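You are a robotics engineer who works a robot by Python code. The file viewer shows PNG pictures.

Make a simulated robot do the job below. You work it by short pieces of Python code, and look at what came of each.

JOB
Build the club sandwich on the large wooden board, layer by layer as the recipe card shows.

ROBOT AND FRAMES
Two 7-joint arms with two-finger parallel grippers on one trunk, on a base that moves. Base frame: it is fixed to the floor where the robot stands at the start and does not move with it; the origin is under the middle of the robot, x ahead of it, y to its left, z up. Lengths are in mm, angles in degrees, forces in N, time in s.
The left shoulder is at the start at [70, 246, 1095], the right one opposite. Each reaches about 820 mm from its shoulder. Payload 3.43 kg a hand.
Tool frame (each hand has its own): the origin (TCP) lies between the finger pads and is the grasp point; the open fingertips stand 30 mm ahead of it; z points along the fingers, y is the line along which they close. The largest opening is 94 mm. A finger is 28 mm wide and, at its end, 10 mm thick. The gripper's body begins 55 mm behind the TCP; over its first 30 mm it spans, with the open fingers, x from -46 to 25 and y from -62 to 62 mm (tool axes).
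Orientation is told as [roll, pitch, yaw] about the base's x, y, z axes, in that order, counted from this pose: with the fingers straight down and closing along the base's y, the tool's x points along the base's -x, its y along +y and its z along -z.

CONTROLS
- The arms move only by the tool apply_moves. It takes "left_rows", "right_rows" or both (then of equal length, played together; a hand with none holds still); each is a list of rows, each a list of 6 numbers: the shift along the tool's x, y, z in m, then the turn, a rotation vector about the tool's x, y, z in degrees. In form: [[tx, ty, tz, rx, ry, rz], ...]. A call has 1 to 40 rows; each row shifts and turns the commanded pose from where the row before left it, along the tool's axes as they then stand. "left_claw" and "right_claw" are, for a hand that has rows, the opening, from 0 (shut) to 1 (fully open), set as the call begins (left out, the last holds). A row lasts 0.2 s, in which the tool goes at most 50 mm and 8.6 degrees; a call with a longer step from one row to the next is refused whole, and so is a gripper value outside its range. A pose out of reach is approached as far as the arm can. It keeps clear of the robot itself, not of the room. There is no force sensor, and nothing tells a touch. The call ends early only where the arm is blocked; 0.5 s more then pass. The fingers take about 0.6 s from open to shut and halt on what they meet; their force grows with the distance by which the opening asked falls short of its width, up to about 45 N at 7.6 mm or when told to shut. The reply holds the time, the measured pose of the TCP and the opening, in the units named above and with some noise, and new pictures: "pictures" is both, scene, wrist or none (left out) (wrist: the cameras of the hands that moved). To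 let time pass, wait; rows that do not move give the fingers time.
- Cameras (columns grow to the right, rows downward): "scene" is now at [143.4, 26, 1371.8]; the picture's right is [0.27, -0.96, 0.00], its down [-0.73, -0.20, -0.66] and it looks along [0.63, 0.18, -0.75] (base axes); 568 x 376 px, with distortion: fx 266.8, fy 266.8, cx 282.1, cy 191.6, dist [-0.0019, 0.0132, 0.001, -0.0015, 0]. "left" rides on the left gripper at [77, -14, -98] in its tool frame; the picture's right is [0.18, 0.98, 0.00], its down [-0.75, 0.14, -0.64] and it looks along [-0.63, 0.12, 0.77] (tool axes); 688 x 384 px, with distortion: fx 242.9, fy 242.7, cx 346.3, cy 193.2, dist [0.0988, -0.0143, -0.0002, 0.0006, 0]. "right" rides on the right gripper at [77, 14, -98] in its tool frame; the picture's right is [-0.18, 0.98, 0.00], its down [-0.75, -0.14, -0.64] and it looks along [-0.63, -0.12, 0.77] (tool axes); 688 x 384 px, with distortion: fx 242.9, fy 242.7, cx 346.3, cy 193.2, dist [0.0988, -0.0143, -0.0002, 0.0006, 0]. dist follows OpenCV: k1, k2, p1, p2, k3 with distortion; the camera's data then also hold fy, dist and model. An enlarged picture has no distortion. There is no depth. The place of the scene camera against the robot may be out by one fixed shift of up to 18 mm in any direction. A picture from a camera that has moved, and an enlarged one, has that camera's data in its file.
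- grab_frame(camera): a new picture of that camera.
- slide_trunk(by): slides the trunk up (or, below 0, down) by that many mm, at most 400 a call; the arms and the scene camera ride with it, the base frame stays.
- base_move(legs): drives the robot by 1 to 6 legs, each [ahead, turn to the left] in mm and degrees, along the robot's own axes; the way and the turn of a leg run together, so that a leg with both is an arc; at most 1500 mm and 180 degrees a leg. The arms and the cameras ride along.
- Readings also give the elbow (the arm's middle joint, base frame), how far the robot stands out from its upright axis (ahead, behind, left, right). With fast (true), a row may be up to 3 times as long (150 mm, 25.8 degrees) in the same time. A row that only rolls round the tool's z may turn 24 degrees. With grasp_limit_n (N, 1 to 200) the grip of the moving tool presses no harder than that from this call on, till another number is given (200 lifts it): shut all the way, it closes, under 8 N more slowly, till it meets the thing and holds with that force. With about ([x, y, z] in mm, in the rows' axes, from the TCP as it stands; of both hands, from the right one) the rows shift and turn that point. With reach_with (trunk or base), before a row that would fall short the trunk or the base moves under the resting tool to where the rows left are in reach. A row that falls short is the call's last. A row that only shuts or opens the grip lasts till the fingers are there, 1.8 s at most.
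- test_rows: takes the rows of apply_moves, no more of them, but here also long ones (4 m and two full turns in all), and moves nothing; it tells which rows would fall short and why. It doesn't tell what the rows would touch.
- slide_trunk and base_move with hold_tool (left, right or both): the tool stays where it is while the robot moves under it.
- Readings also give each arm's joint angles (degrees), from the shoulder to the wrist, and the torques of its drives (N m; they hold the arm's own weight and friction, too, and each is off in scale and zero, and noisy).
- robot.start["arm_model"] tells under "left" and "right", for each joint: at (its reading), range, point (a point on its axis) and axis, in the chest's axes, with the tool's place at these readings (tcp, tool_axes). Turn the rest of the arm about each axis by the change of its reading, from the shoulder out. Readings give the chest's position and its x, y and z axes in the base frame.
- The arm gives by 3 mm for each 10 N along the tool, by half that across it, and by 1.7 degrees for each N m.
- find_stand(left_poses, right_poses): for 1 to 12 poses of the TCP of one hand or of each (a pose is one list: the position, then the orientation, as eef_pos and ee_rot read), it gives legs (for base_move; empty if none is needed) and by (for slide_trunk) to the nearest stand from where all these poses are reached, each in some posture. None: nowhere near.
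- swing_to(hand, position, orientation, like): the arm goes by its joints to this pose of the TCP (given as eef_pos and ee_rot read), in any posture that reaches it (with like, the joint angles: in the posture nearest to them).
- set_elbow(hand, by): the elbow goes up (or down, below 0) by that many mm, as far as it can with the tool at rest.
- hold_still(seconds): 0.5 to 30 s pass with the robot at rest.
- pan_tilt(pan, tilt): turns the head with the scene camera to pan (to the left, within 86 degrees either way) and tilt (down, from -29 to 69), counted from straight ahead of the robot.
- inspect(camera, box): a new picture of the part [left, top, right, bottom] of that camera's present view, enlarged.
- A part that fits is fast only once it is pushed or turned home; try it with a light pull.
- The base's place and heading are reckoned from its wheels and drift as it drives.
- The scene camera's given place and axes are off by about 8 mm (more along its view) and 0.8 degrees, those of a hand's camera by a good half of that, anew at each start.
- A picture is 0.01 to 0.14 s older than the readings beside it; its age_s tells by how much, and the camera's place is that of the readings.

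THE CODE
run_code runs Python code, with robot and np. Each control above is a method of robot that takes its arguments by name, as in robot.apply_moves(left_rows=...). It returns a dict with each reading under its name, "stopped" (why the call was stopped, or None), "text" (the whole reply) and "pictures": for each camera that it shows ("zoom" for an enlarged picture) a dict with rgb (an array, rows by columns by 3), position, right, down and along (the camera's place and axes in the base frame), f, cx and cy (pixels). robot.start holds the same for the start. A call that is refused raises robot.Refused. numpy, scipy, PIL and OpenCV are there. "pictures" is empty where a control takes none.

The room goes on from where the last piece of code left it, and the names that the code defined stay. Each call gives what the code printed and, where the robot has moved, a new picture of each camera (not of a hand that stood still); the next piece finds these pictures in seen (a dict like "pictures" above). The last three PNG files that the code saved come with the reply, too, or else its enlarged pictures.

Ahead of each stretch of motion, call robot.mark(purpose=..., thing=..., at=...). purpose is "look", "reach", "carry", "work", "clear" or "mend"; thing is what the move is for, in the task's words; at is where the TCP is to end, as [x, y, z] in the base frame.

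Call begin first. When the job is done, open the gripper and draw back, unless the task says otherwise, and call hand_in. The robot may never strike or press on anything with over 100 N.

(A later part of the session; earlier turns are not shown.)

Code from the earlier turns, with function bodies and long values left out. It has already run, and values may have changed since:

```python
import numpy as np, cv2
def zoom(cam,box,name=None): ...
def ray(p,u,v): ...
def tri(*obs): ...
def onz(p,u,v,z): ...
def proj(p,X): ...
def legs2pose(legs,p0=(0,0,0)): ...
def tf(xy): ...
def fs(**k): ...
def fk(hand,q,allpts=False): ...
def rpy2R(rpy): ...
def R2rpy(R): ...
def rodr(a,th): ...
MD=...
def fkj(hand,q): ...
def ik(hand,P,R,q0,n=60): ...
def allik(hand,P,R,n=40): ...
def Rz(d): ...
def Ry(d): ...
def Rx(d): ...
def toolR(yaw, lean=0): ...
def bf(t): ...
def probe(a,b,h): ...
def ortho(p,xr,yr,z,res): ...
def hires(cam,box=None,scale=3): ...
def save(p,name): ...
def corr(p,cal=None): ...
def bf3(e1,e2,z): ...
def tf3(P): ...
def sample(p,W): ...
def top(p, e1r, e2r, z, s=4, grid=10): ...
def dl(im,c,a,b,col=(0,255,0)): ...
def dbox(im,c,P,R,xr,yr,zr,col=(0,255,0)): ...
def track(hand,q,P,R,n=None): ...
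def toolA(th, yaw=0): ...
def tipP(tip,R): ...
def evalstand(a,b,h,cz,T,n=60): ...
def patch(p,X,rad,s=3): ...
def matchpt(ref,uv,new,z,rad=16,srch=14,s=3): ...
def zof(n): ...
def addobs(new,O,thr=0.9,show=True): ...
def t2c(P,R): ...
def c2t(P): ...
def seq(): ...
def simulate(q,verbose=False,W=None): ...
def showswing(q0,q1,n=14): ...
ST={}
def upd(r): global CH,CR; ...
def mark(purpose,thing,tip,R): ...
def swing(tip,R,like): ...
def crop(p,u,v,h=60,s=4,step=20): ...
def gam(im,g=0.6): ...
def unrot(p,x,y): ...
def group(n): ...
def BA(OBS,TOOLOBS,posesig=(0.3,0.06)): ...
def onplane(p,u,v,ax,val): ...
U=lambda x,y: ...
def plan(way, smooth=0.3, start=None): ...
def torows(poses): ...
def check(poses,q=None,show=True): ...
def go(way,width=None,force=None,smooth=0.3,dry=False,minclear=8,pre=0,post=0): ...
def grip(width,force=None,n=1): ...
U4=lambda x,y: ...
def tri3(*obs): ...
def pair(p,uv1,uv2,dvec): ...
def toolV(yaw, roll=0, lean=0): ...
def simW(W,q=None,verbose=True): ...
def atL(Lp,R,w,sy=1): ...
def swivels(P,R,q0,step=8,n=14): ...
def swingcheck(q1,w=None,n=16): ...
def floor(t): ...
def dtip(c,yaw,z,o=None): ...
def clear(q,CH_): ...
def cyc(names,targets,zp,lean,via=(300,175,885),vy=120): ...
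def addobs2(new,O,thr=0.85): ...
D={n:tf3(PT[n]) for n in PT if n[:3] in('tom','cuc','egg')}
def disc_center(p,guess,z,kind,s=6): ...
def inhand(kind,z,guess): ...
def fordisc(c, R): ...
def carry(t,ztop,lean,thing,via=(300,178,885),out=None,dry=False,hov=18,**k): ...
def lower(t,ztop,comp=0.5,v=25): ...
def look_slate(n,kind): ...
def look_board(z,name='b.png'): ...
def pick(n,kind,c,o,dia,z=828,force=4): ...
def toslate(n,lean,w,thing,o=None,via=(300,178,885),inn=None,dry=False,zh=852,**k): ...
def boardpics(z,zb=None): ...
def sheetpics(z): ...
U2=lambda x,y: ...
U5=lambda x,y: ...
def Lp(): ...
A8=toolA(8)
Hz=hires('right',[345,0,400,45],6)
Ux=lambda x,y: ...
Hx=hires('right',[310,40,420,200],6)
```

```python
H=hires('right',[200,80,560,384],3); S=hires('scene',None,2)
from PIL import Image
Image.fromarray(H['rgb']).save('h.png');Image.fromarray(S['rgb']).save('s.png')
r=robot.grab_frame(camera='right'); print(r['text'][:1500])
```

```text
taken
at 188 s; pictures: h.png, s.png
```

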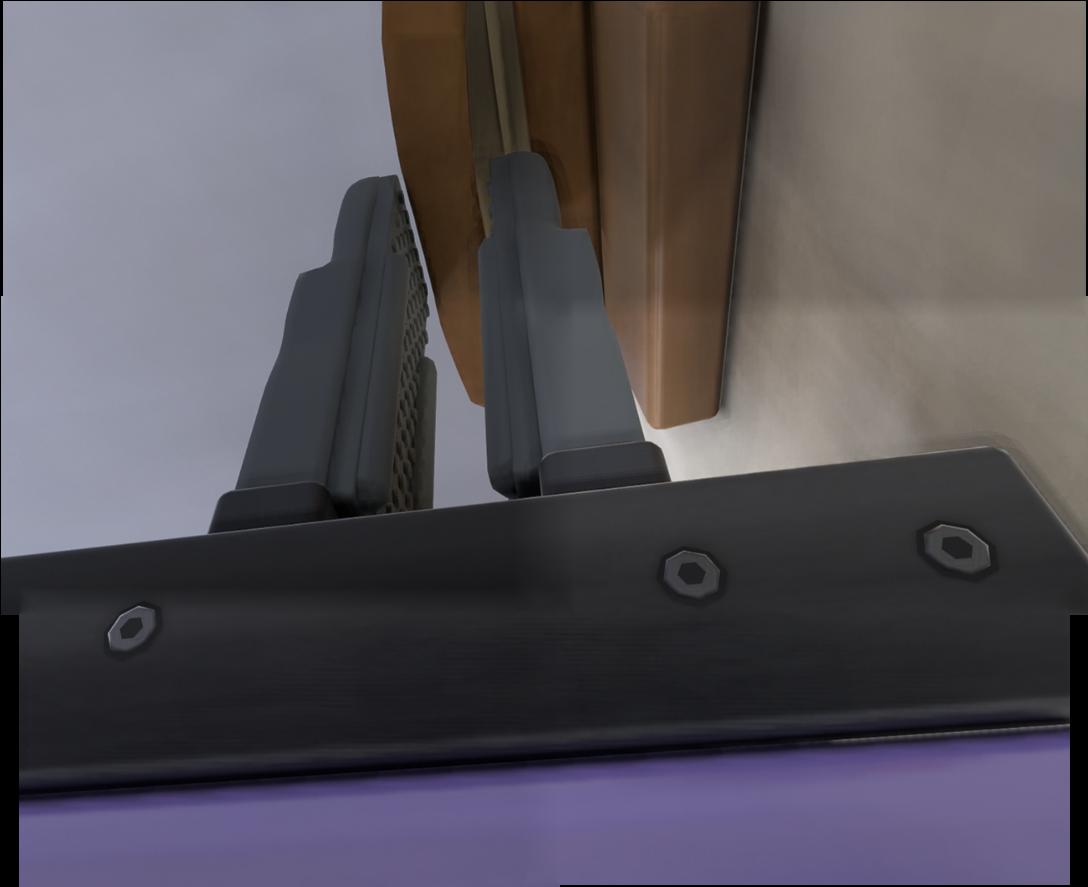

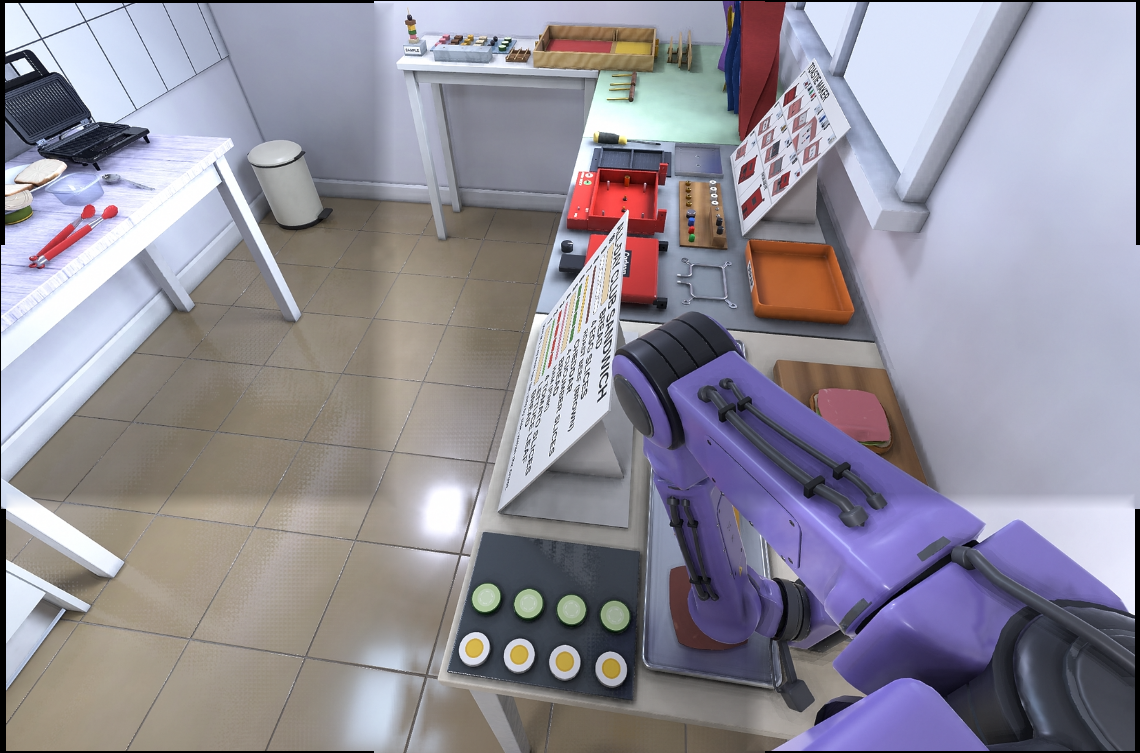

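```python
mark('reach','second slice of bread',ST['cP']+30*ST['cR'][:,2],ST['cR'])
grip(4,force=14,n=4)
H=hires('right',[280,80,480,280],4); save(H,'h.png')
```

```text
t 188.8 stopped None tip [549.8 119.1 866.3] w 4.6 q [ 87   1 -10 109 -40 -73 124] el [ 229.  168. 1210.] err [-1.   1.6 -2.6] [-0.0, -0.2, -0.0]
at 189 s; pictures: scene, right, h.png
```

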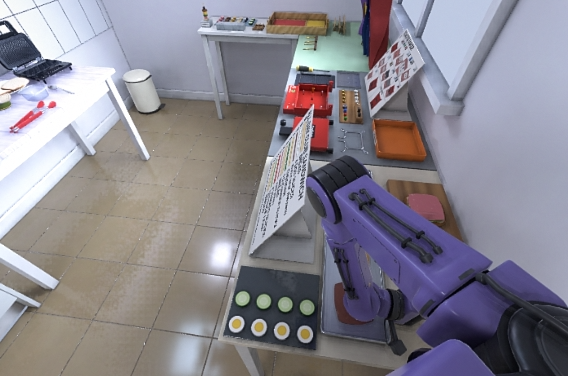

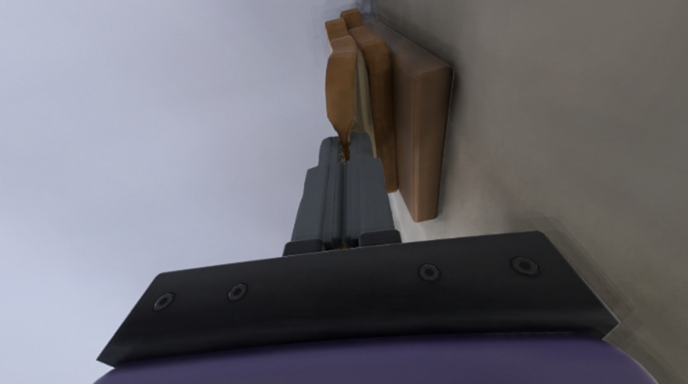

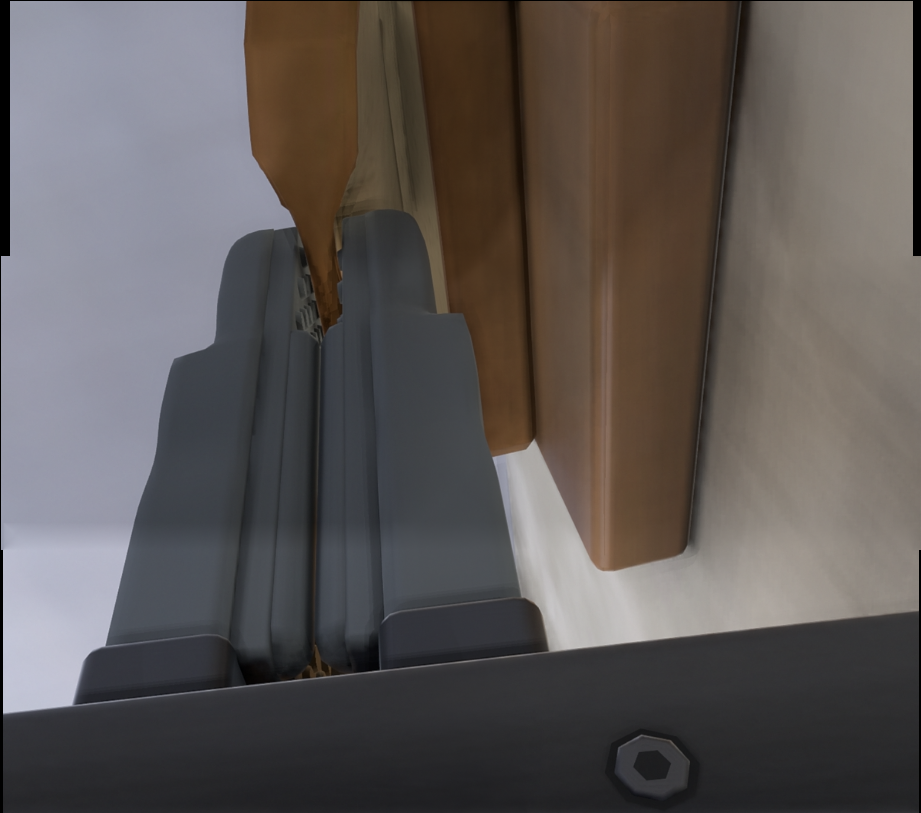

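```python
way=[((555,119,912),A8,90),((566,122,975),A8,110),((572,135,992),A8,110)]
mark('carry','second slice of bread',(592,450,1003),A8)
go(way)
```

```text
sim: 8 rows, card 71 wall 163 joint margin 13 err 0.3 lowest body 837 [111   1 -18 131 -48 -70 120] el [ 235.  162. 1335.]
t 190.9 stopped None tip [571.3 135.4 993.3] w 4.1 q [112   1 -17 132 -48 -71 120] el [ 239.  162. 1335.] err [-0.7  0.4  1.2] [-0.1, -0.1, -0.1]
at 191 s; pictures: scene, right
```

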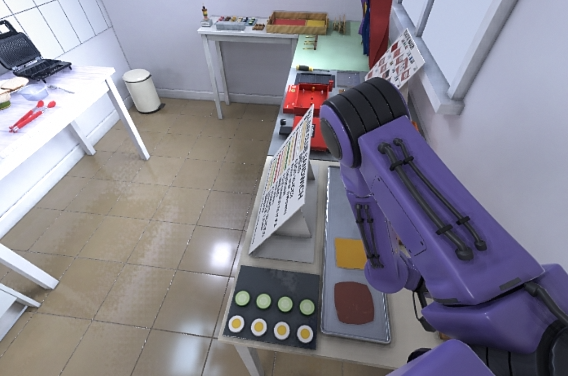

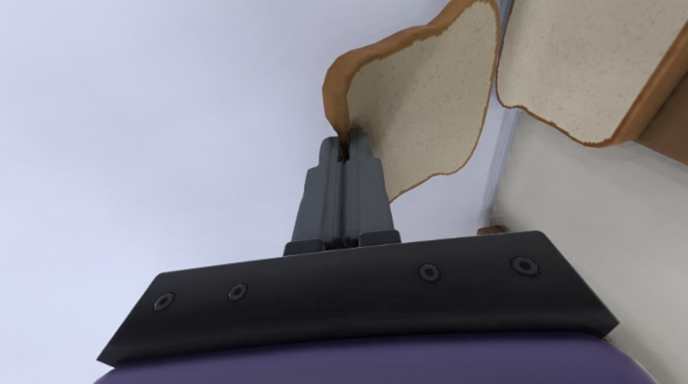

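```python
B3a=hires('right',[300,0,688,260],3)
way=[((588,250,1004),A8,150),((592,450,1004),A8,150)]
go(way,smooth=0.5,post=2)
B2h=hires('right',[280,0,688,330],3); B2s=hires('scene',[380,150,500,270],5)
save(B3a,'a.png');save(B2h,'h.png');save(B2s,'s.png')
```

```text
sim: 14 rows, card 115 wall 143 joint margin 14 err 0.3 lowest body 955 [ 99  24 -21  61 -40 -91  76] el [ 340.  214. 1271.]
t 195.3 stopped None tip [ 592.4  450.  1002.8] w 4.0 q [ 99  24 -21  61 -40 -91  76] el [ 339.  214. 1270.] err [ 0.4  0.  -1.3] [-0.0, -0.1, -0.1]
at 195 s; pictures: scene, right, a.png, h.png, s.png
```

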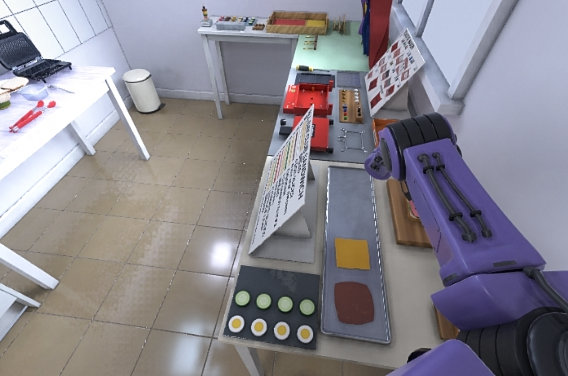

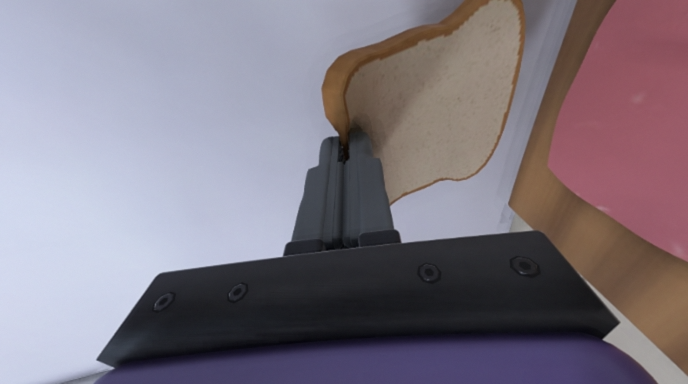

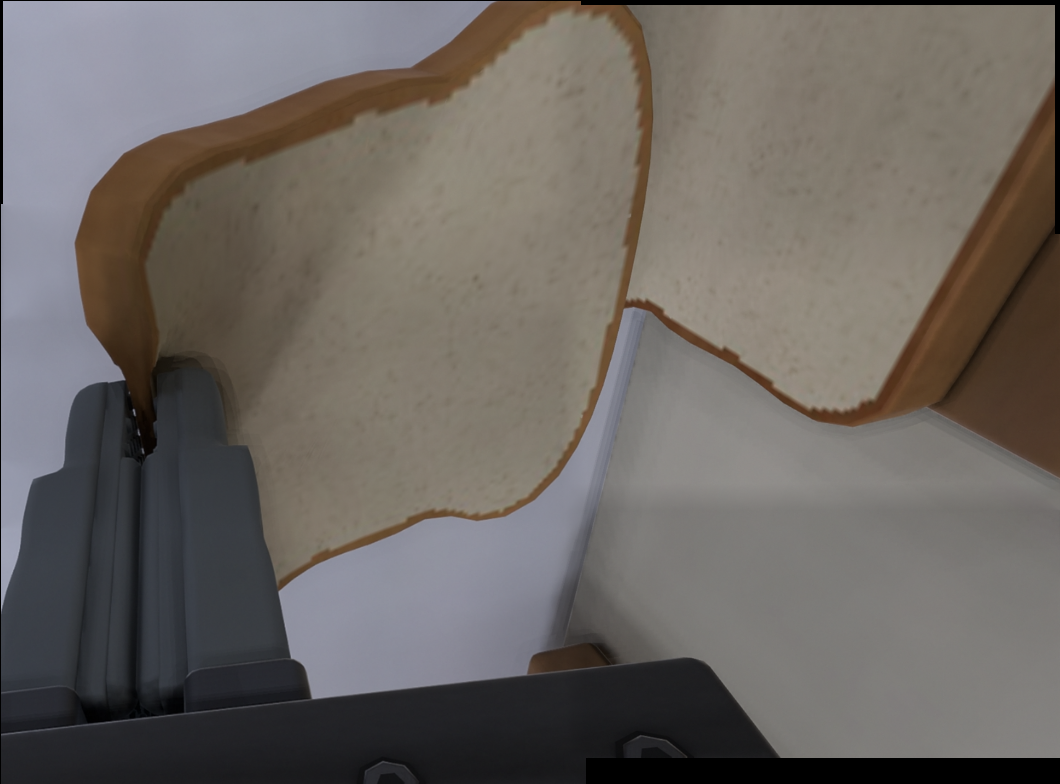

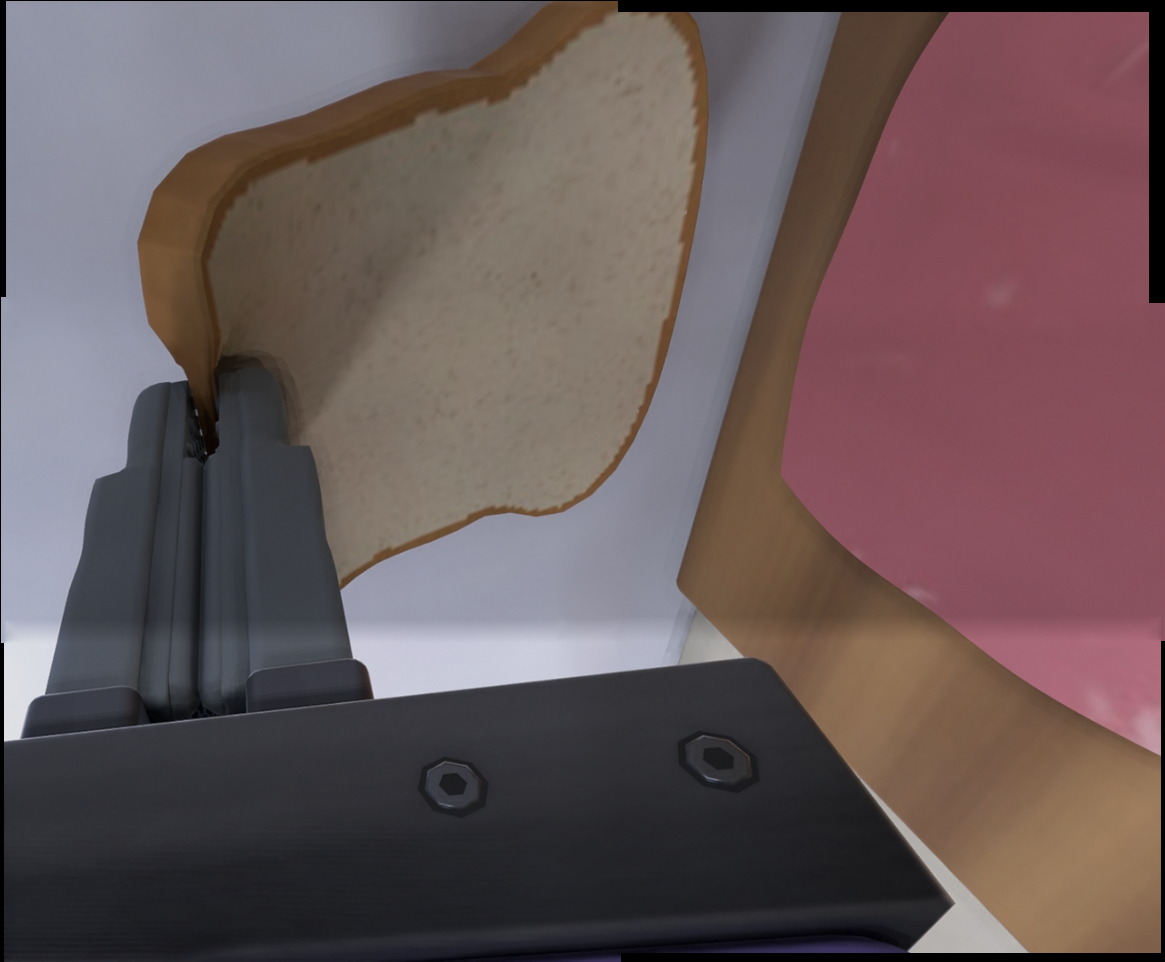

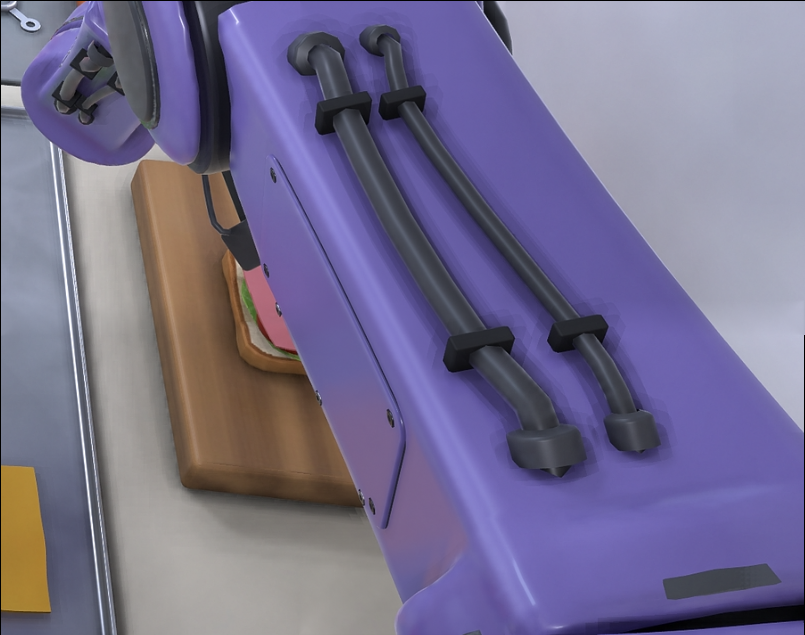

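```python
for nm,uv in [('near notch',(503,103)),('far notch',(497,507))]:
    for e in ([400,403,406,409] if nm[0]=='n' else [491,494,497,500]):
        print(nm,e,np.round(onplane(B2h,*uv,1,e),1))
cont=[(207,265),(240,185),(330,148),(420,113),(503,100),(560,48),(620,8),(680,12),(704,60),(707,140),(690,255),(670,345),(645,420),(600,490),(555,514),(497,508),(430,535),(345,585)]
for e1 in (604,610,616,622):
    print(e1,[tuple(np.round(onplane(B2h,*uv,0,e1)[1:]).astype(int).tolist()) for uv in cont])
for uv in [(780,472),(800,330),(860,190),(945,15),(900,597),(1160,755)]: print('ham',np.round(onplane(B2h,*uv,2,873),1))
print('board corner',np.round(onplane(B2h,677,583,2,847.5),1))
```

```text
near notch 400 [586.8 400.  952. ]
near notch 403 [601.4 403.  945.3]
near notch 406 [615.9 406.  938.5]
near notch 409 [630.4 409.  931.7]
far notch 491 [604.7 491.  939.3]
far notch 494 [608.2 494.  937.5]
far notch 497 [611.8 497.  935.8]
far notch 500 [615.3 500.  934. ]
604 [(418, 998), (407, 990), (404, 974), (402, 958), (403, 944), (398, 935), (394, 925), (396, 915), (404, 909), (417, 906), (438, 904), (457, 904), (475, 906), (493, 914), (497, 925), (491, 940), (494, 956), (505, 979)]
610 [(420, 998), (408, 989), (405, 973), (403, 956), (404, 941), (398, 932), (395, 922), (397, 911), (406, 905), (419, 901), (441, 899), (461, 899), (479, 901), (498, 910), (502, 921), (496, 937), (500, 954), (510, 977)]
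616 [(422, 998), (409, 989), (407, 971), (404, 954), (406, 938), (399, 929), (396, 918), (398, 907), (407, 901), (421, 897), (444, 895), (464, 895), (484, 897), (503, 906), (508, 917), (501, 934), (505, 952), (516, 976)]
622 [(424, 997), (411, 988), (408, 970), (406, 952), (407, 936), (400, 925), (396, 915), (399, 903), (408, 896), (423, 892), (446, 890), (468, 890), (488, 893), (508, 901), (513, 914), (506, 931), (510, 950), (522, 975)]
ham [598.  494.5 873. ]
ham [605.5 461.7 873. ]
ham [602.7 432.4 873. ]
ham [598.4 404.9 873. ]
ham [561.3 502.5 873. ]
ham [517.7 496.6 873. ]
board corner [647.2 581.6 847.5]
at 195 s; pictures: none, as the robot has not moved
```

```python
mark('carry','second slice of bread',(511,452,910),toolA(25))
go([((595,452,972),A8,60)])
B2h2=hires('right',[280,0,688,330],3);save(B2h2,'h.png')
```

```text
sim: 5 rows, card 138 wall 140 joint margin 47 err 0.1 lowest body 934 [ 92  25 -19  54 -38 -91  76] el [ 343.  215. 1238.]
t 196.8 stopped None tip [595.9 452.2 970.6] w 4.0 q [ 92  24 -20  55 -38 -91  76] el [ 339.  216. 1238.] err [ 0.9  0.2 -1.5] [0.1, -0.1, -0.1]
at 197 s; pictures: scene, right, h.png
```

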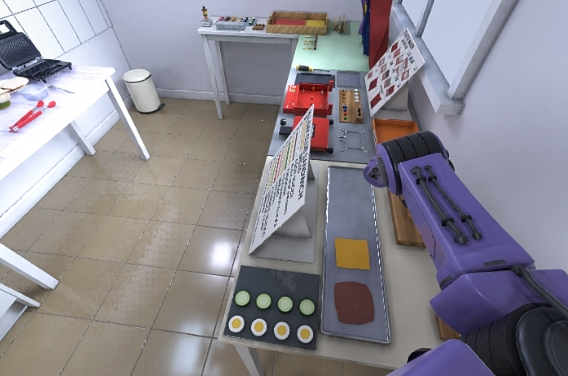

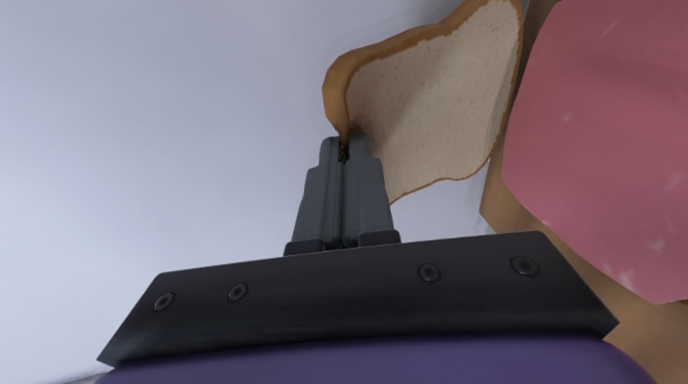

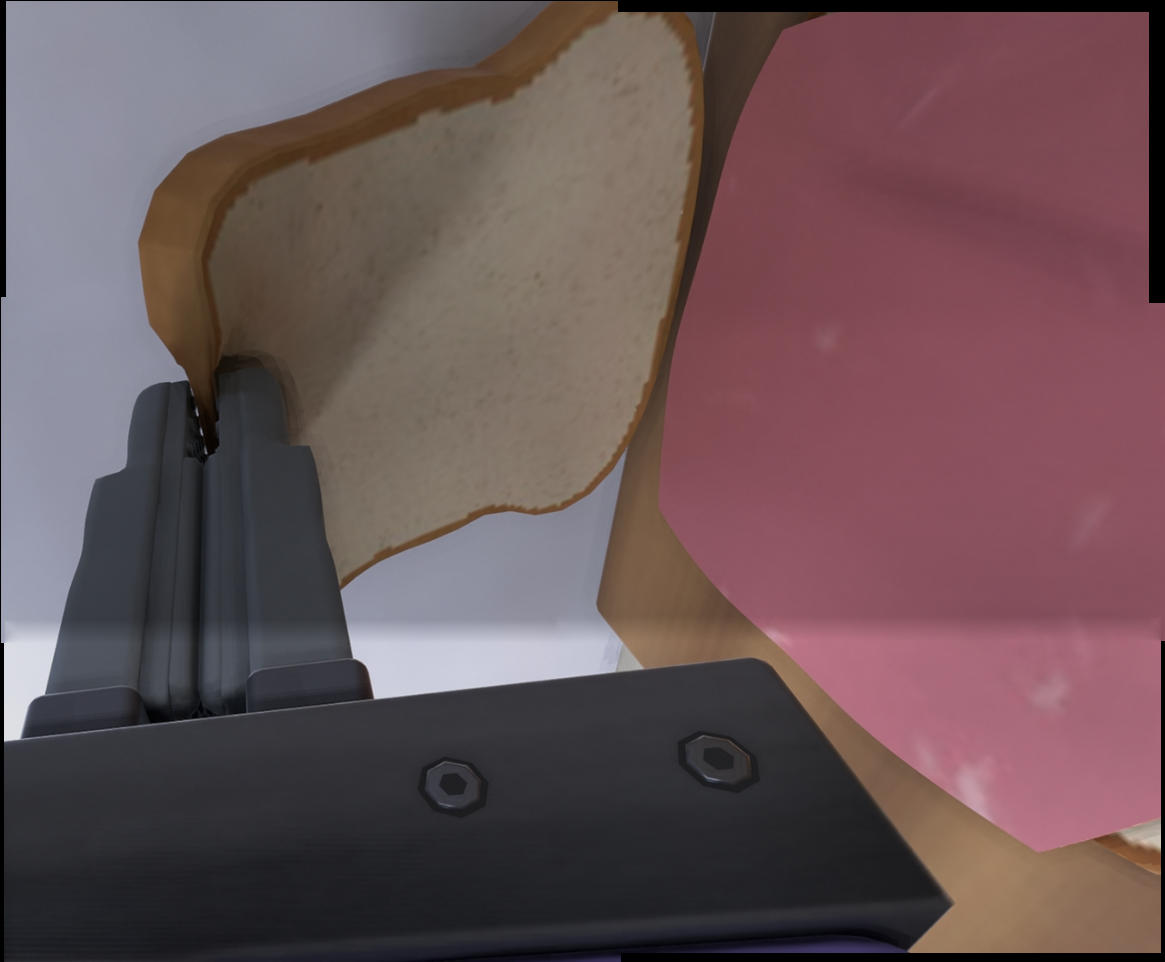

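```python
go([((593,452,968),A8,50),((568,452,958),toolA(11),60),((541,452,937),toolA(17),60)])
B2h3=hires('right',[280,0,688,330],3);save(B2h3,'h.png')
```

```text
sim: 8 rows, card 108 wall 142 joint margin 46 err 0.0 lowest body 914 [ 92  23 -14  53 -34 -90  74] el [ 329.  212. 1236.]
t 199.1 stopped None tip [539.3 451.9 936.4] w 4.0 q [ 92  23 -13  53 -35 -90  75] el [ 334.  214. 1236.] err [-1.7 -0.  -0.6] [0.1, -0.0, -0.1]
at 199 s; pictures: scene, right, h.png
```

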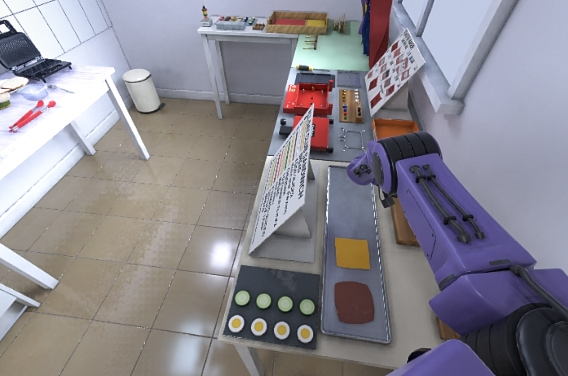

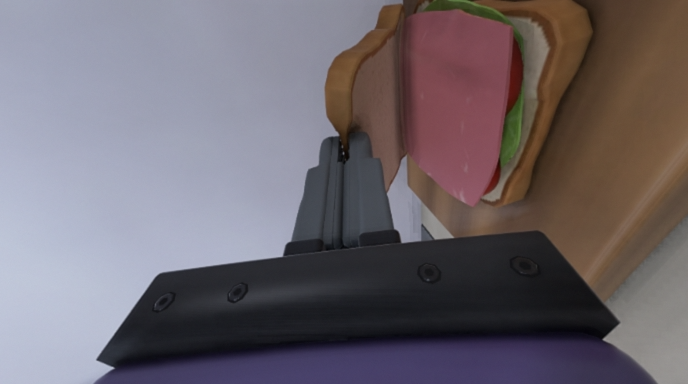

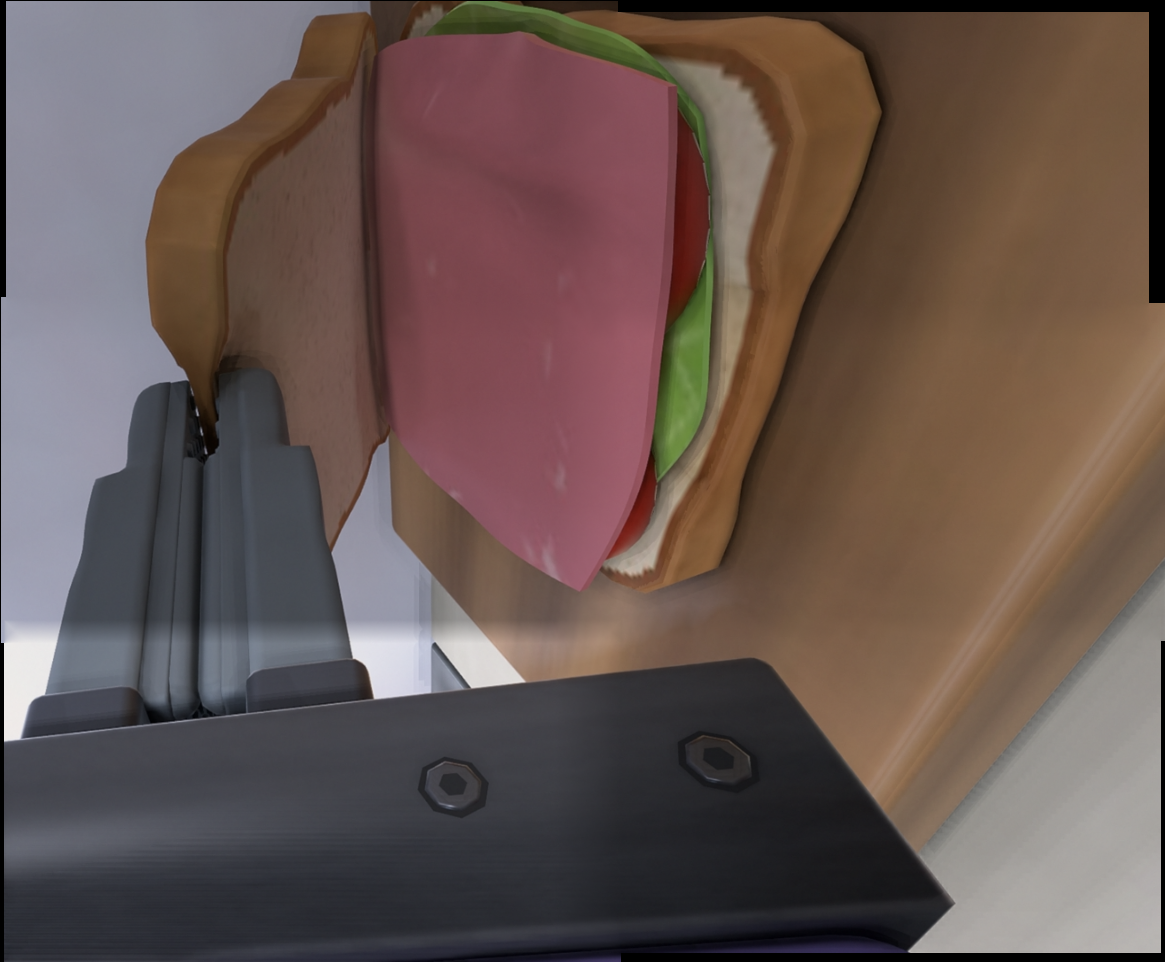

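```python
for nm,uv in [('notch under',(347,78)),('lobe under',(368,14))]:
    for e in (396,399,402,405,408): print(nm,np.round(onplane(B2h3,*uv,1,e),1))
for uv in [(415,5),(402,35)]: print('b1 lobe',np.round(onplane(B2h3,*uv,2,860.5),1))
for uv in [(380,52),(378,200),(392,430),(580,590),(670,88),(525,33)]: print('ham',np.round(onplane(B2h3,*uv,2,873),1))
for uv in [(790,100),(760,290),(680,560),(640,585)]: print('b1',np.round(onplane(B2h3,*uv,2,860.5),1))
print('far notch',[np.round(onplane(B2h3,385,432,1,e),1) for e in (490,495,500)])
```

```text
notch under [527.6 396.  911.4]
notch under [547.2 399.  902.5]
notch under [566.8 402.  893.5]
notch under [586.5 405.  884.6]
notch under [606.1 408.  875.7]
lobe under [598.2 396.  873.5]
lobe under [630.4 399.  857.9]
lobe under [662.7 402.  842.2]
lobe under [695.  405.  826.5]
lobe under [727.3 408.  810.8]
b1 lobe [601.4 396.9 860.5]
b1 lobe [607.6 402.6 860.5]
ham [594.2 403.  873. ]
ham [598.  434.5 873. ]
ham [594.6 499.9 873. ]
ham [510.6 496.5 873. ]
ham [510.8 404.4 873. ]
ham [542.9 398.8 873. ]
b1 [503.6 408.  860.5]
b1 [500.1 432.3 860.5]
b1 [500.4 485.6 860.5]
b1 [507.8 498.3 860.5]
far notch [array([580.3, 490. , 882.3]), array([587.6, 495. , 878.7]), array([595. , 500. , 875.2])]
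at 199 s; pictures: none, as the robot has not moved
```

```python
go([((524,452,921),toolA(21),50),((512,452,906),toolA(25),50)])
B2h4=hires('right',[280,0,688,330],3);save(B2h4,'h.png')
```

```text
sim: 6 rows, card 97 wall 185 joint margin 46 err 0.0 lowest body 897 [ 92  23  -9  52 -33 -87  72] el [ 331.  212. 1233.]
t 200.7 stopped None tip [512.6 452.3 904.7] w 4.1 q [ 91  23  -9  51 -33 -87  72] el [ 329.  210. 1229.] err [ 0.5  0.3 -1.4] [0.1, -0.2, -0.0]
at 201 s; pictures: scene, right, h.png
```

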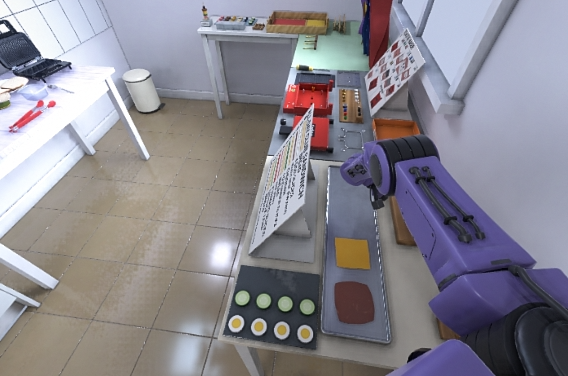

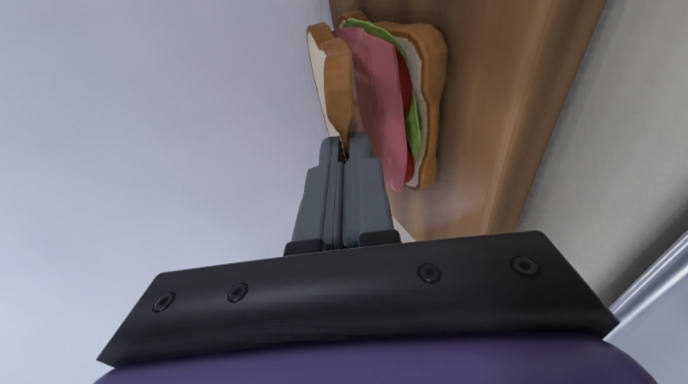

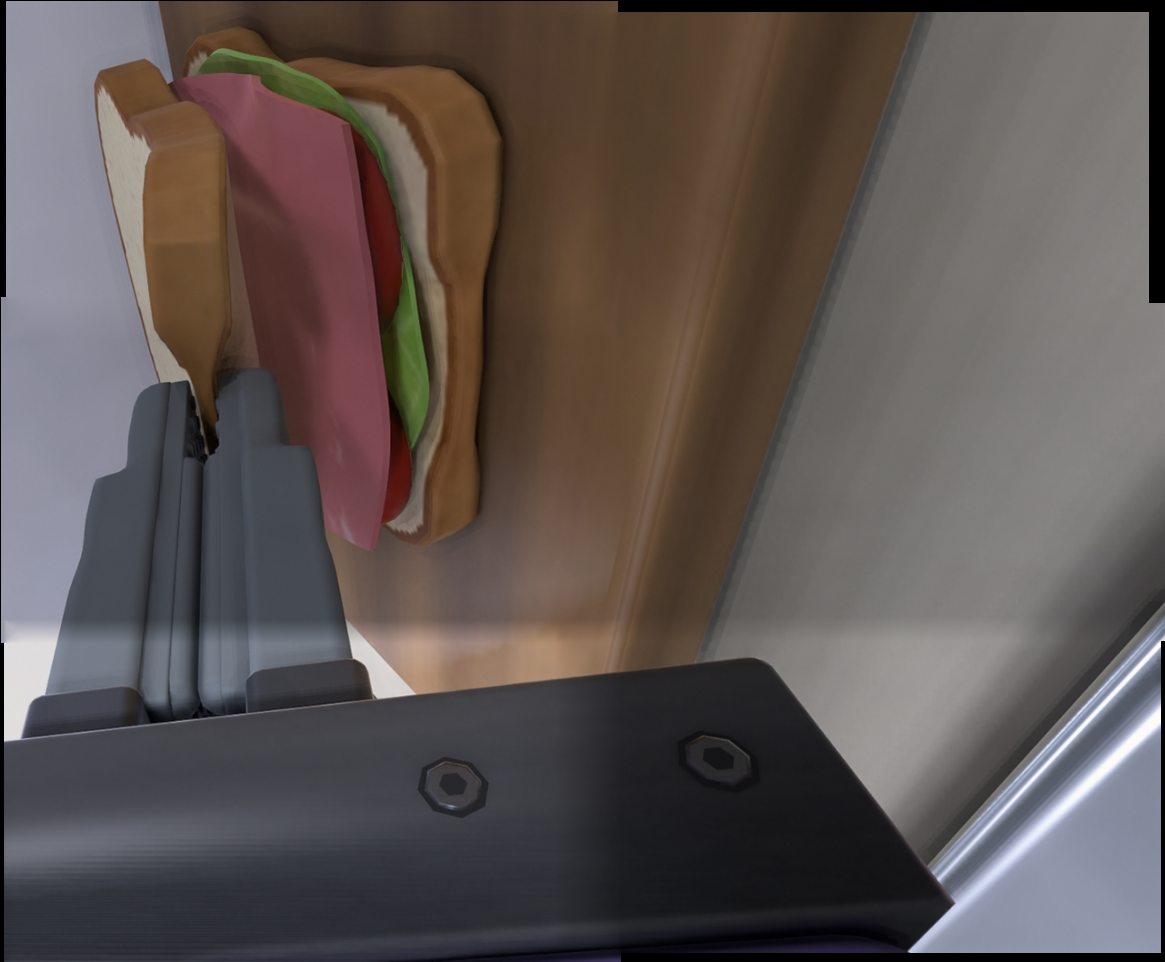

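```python
print('b2',np.round(onplane(B2h4,102,71,2,886.5),1),np.round(onplane(B2h4,148,60,2,873.5),1), 'crown top',np.round(onplane(B2h4,125,250,2,886.5),1))
print('b1',np.round(onplane(B2h4,198,39,2,860.5),1),np.round(onplane(B2h4,243,27,2,847.5),1))
print('ham',[np.round(onplane(B2h4,*uv,2,873),1) for uv in [(348,123),(372,550),(385,380)]])
print(Lp())
for th,L in [(25,None),(45,(496,452,890)),(58,(485,452,890)),(65,(476,452,893))]:
    R=toolA(th)
    if L is None: 
        tip=ST['cP']+30*ST['cR'][:,2];print(th,'Lp open50',tip+25*R[:,1],'open 24',tip+12*R[:,1],'y',R[:,1])
    else: print(th,np.round(atL(L,R,50),1))
```

```text
b2 [593.  394.7 886.5] [596.4 395.3 873.5] crown top [613.  440.4 886.5]
b1 [594.2 393.7 860.5] [595.4 393.9 847.5]
ham [array([509.3, 403.3, 873. ]), array([510. , 494.1, 873. ]), array([501.8, 446.1, 873. ])]
[511.7 452.3 902.9]
25 Lp open50 [501.4 452.  883.3] open 24 [506.9 452.  895.1] y [-0.4  0.  -0.9]
45 [513.7 452.  907.7]
58 [506.2 452.  903.2]
65 [498.7 452.  903.6]
at 201 s; pictures: none, as the robot has not moved
```

```python
STACK=889
Rp=toolV(135,0,0)
h=dtip(D['cuc3'],135,852,1)
W=[('r45',atL((501,452,887.5),toolA(45),40),toolA(45)),('r58',atL((494,452,888),toolA(58),40),toolA(58)),('r65',atL((478,450,897),toolA(66),40),toolA(66)),('up',(440,400,925),toolA(85)),('via',(300,178,895),toolV(120)),('hov',h,Rp)]
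w,q=simW(W);print(w)
T=[(578.5,471.8),(578.5,428.8),(532.5,471.8),(532.5,428.8)]
def cyc(q,names,T,zt,lean=0,verbose=True,via=(300,178,900)):
    W=[]
    for i,(n,t) in enumerate(zip(names,T)):
        o=1 if i==0 else 6
        Rp,Rq,Rv=toolV(135,0,lean),toolV(45,0,lean),toolV(120,0,lean)
        W+=[('',dtip(D[n],135,852,o),Rp),(n,dtip(D[n],135,828,o),Rp),('',dtip(D[n],135,858,o),Rp),('',via,Rv),('',dtip(t,45,zt+40,o)+[-25,-25,0],Rq),('pl',dtip(t,45,zt-4,o),Rq),('',dtip(t,45,zt+40,o)+[-25,-25,0],Rq),('',via,Rv)]
    return simW(W,q,verbose)
for lean in (0,5,10):
    print(lean,cyc(q,['cuc3','cuc2','cuc1','cuc0'],T,894.5,lean))
```

```text
r45        [107  33  -7  64 -38 -70  62] card,wall [109. 168.] el [ 378.  216. 1295.] err 0.0
r58        [114  41  -5  68 -39 -64  53] card,wall [144. 150.] el [ 422.  211. 1317.] err 0.0
r65        [120  45  -4  71 -38 -62  49] card,wall [173. 151.] el [ 447.  203. 1330.] err 0.0
up         [143  55 -11  90 -40 -55  45] card,wall [176.  90.] el [ 513.  167. 1367.] err 0.0
via        [142  30  -8 134 -80 -21  70] card,wall [78. 91.] el [ 408.  157. 1432.] err 0.0
hov        [ 124   16   14  132 -101  -25  101] card,wall [ 63. 215.] el [ 305.  173. 1386.] err 0.0
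[62.6 90.2  9.2  0. ]
cuc3       [ 118   17   15  129 -107  -27  106] card,wall [ 78. 257.] el [ 302.  185. 1359.] err 0.3
pl         [114  65   5  49 -15 -66  56] card,wall [275.  22.] el [ 529.  183. 1276.] err 0.1
cuc2       [115  14  23 122 -92 -31  97] card,wall [ 71. 268.] el [ 280.  181. 1348.] err 0.0
pl         [143  71 -14  69 -32 -60  65] card,wall [272.  26.] el [ 570.  151. 1305.] err 0.1
cuc1       [111  11  30 113 -79 -36  90] card,wall [ 74. 278.] el [ 259.  175. 1333.] err 0.3
pl         [119  64   6  58 -23 -63  65] card,wall [226.  68.] el [ 524.  184. 1290.] err 0.0
cuc0       [105   8  37 103 -70 -45  85] card,wall [ 79. 287.] el [ 243.  173. 1308.] err 0.2
pl         [141  70  -9  74 -38 -59  73] card,wall [226.  41.] el [ 562.  156. 1309.] err 0.0
0 (array([33. , 22.3,  4.4,  0.3]), array([146.8,  51.8,  -4.7, 134.8, -83.7, -44. ,  75. ]))
cuc3       [ 116   24   17  132 -120  -35  118] card,wall [ 92. 244.] el [ 328.  197. 1346.] err 0.0
pl         [  94   29  -56   58 -133   67  164] card,wall [196.  28.] el [ 378.  219. 1255.] err 0.0
           [131 -22   9 128 -48  10  58] card,wall [ 69. 289.] el [ 169.   41. 1405.] err 5.7
cuc2       [125 -22   8 125 -38  12  47] card,wall [ 88. 327.] el [ 161.   53. 1383.] err 8.7
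pl         [138  59 -25  75 -20 -45  57] card,wall [263.  31.] el [ 530.  168. 1340.] err 0.0
cuc1       [124 -22  13 117 -38   0  54] card,wall [ 80. 328.] el [ 159.   52. 1379.] err 2.9
pl         [123  55 -11  65 -15 -51  60] card,wall [217.  77.] el [ 496.  192. 1318.] err 0.0
cuc0       [121 -20  17 107 -39 -11  61] card,wall [ 84. 329.] el [ 158.   62. 1367.] err 0.0
pl         [136  55 -21  79 -23 -43  63] card,wall [217.  77.] el [ 510.  176. 1349.] err 0.0
5 (array([50. , 27.9,  1. ,  8.7]), array([138.8,   4.6, -14.1, 138.2, -59. ,   9. ,  47.2]))
cuc3       [ 114   29   18  134 -130  -43  126] card,wall [106. 233.] el [ 350.  206. 1332.] err 0.0
pl         [  97   26  -54   65 -131   57  165] card,wall [194.  34.] el [ 363.  218. 1269.] err 0.0
cuc2       [ 110   23   26  128 -118  -44  122] card,wall [ 88. 249.] el [ 317.  201. 1323.] err 0.3
pl         [147  64 -25  80 -44 -43  73] card,wall [255.  37.] el [ 555.  153. 1337.] err 0.0
cuc1       [ 109   14   31  120 -107  -42  117] card,wall [ 83. 271.] el [ 273.  185. 1324.] err 0.3
pl         [129  60  -6  71 -38 -48  74] card,wall [210.  83.] el [ 519.  181. 1319.] err 0.0
cuc0       [109   5  33 110 -95 -39 109] card,wall [ 89. 291.] el [ 233.  163. 1324.] err 0.3
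pl         [142  59 -20  84 -45 -41  79] card,wall [210.  72.] el [ 531.  165. 1348.] err 0.0
10 (array([66.4, 33.8,  2.4,  0.3]), array([ 146.8,   39.1,  -11.3,  141.3, -119.7,  -28.3,  105.8]))
at 201 s; pictures: none, as the robot has not moved
```

```python
import time
print(MD['right']['lo'],MD['right']['hi'])
q_h=q.copy()
def cyc2(q,names,T,zt,via,vh,vl,lp=0,lq=0,verbose=False):
    W=[]
    for i,(n,t) in enumerate(zip(names,T)):
        o=1 if i==0 else 6
        Rp,Rq,Rv=toolV(135,0,lp),toolV(45,0,lq),toolV(vh,0,vl)
        W+=[('',dtip(D[n],135,852,o),Rp),(n,dtip(D[n],135,828,o),Rp),('',dtip(D[n],135,858,o),Rp),('v',via,Rv),('',dtip(t,45,zt+40,o)+[-25,-25,0],Rq),('pl',dtip(t,45,zt-4,o),Rq),('',dtip(t,45,zt+40,o)+[-25,-25,0],Rq),('v',via,Rv)]
    return simW(W[:-1],q,verbose)
t0=time.time()
for via in [(300,178,895),(300,200,880),(330,170,890)]:
  for vh in (105,120):
    for vl in (0,):
        print(via,vh,vl,cyc2(q_h,['cuc3','cuc2','cuc1','cuc0'],T,894.5,via,vh,vl)[0],round(time.time()-t0))
```

```text
[ -66.  -23. -147.    2. -164. -164. -172.] [170. 147. 147. 144. 164. 164. 172.]
(300, 178, 895) 105 0 [33.  14.1  1.2  0.3] 0
(300, 178, 895) 120 0 [33.  22.3  4.7  0.3] 1
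(300, 200, 880) 105 0 [21.1 22.3  3.7  0.3] 1
(300, 200, 880) 120 0 [21.1 22.3  7.1  0.3] 2
(330, 170, 890) 105 0 [41.5 22.3  1.7  0.3] 2
(330, 170, 890) 120 0 [41.5 22.3  5.5  0.3] 3
at 201 s; pictures: none, as the robot has not moved
```

```python
way=[(atL((501.5,452,888),toolA(43),40),toolA(43),60),(atL((494,452,888.5),toolA(57),40),toolA(57),60),(atL((474,448,902),toolA(68),40),toolA(68),70)]
mark('clear','second slice of bread',way[-1][0],way[-1][1])
go(way,width=40,pre=2)
Hx=hires('right',[230,0,520,260],3);save(Hx,'h.png');save(top(Hx,(480,640),(370,530),886.5,4),'b.png')
```

```text
sim: 8 rows, card 100 wall 149 joint margin 47 err 0.1 lowest body 900 [123  46  -4  73 -38 -62  48] el [ 454.  200. 1336.]
t 203.4 stopped None tip [489.8 446.7 908.4] w 40.3 q [123  46  -5  73 -39 -61  48] el [ 452.  201. 1338.] err [-2.8 -1.4 -1.1] [0.1, -0.1, 0.1]
at 203 s; pictures: scene, right, h.png, b.png
```

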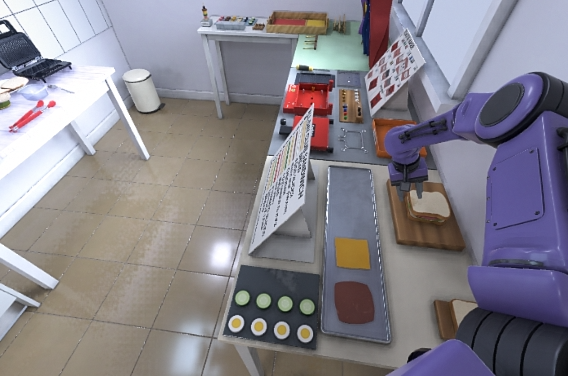

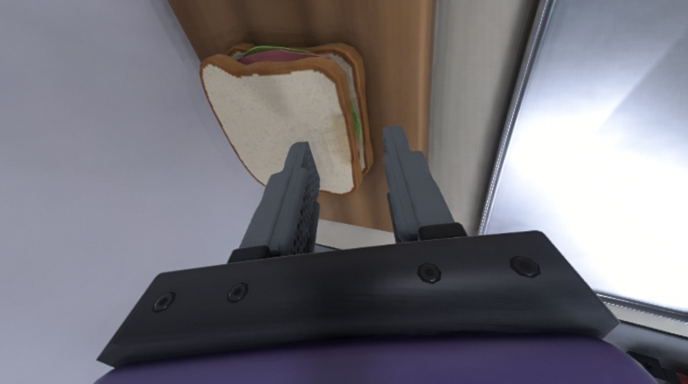

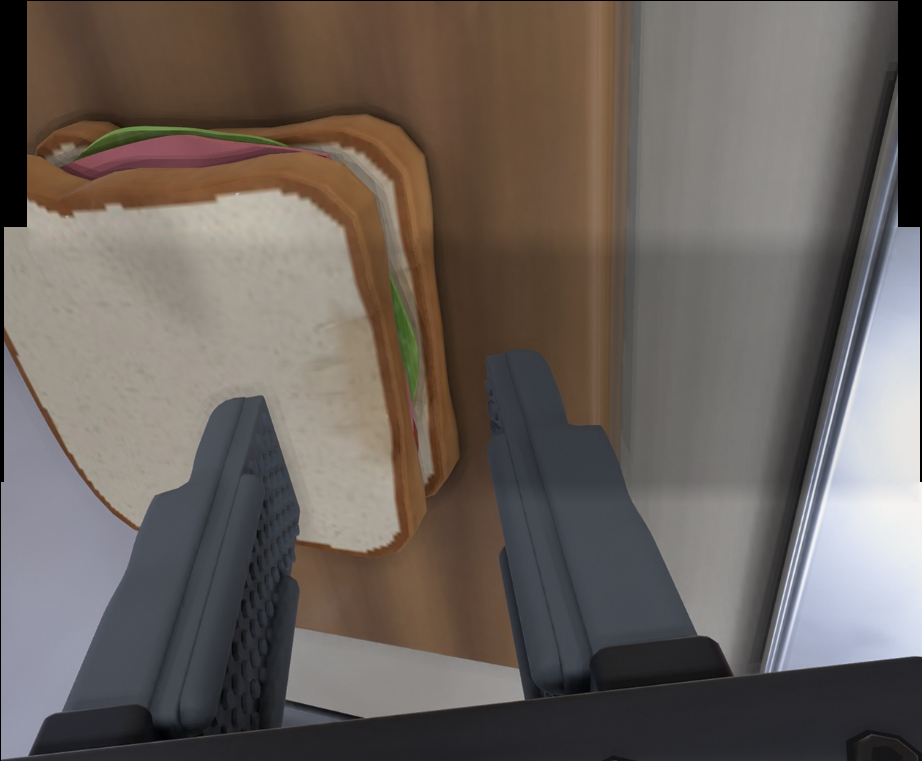

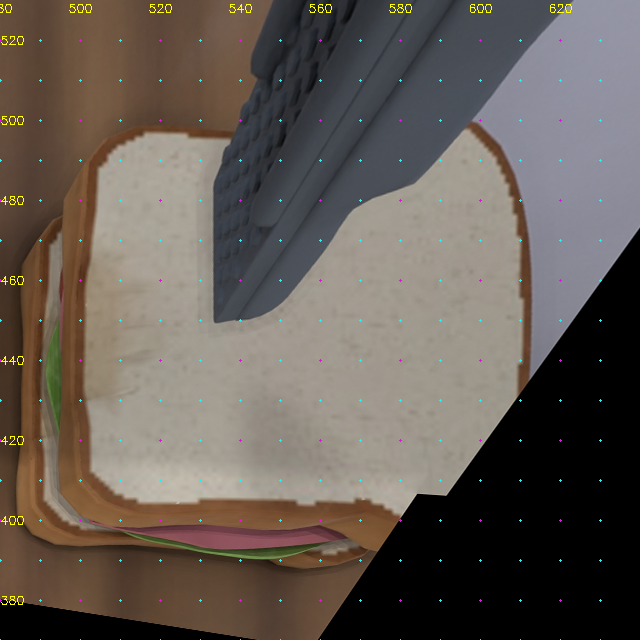

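```python
Hx=hires('right',[180,20,420,220],3);Hs=hires('scene',[390,170,470,235],6)
B2top=Hx
a=top(Hx,(480,640),(370,530),886.5,4);b=top(Hs,(480,640),(370,530),886.5,4)
save(np.hstack([a,b]),'b.png')
SB=hires('scene',[420,285,500,350],6);save(top(SB,(490,680),(40,200),848.5,4),'c.png')
```

```text
at 203 s; pictures: b.png, c.png
```

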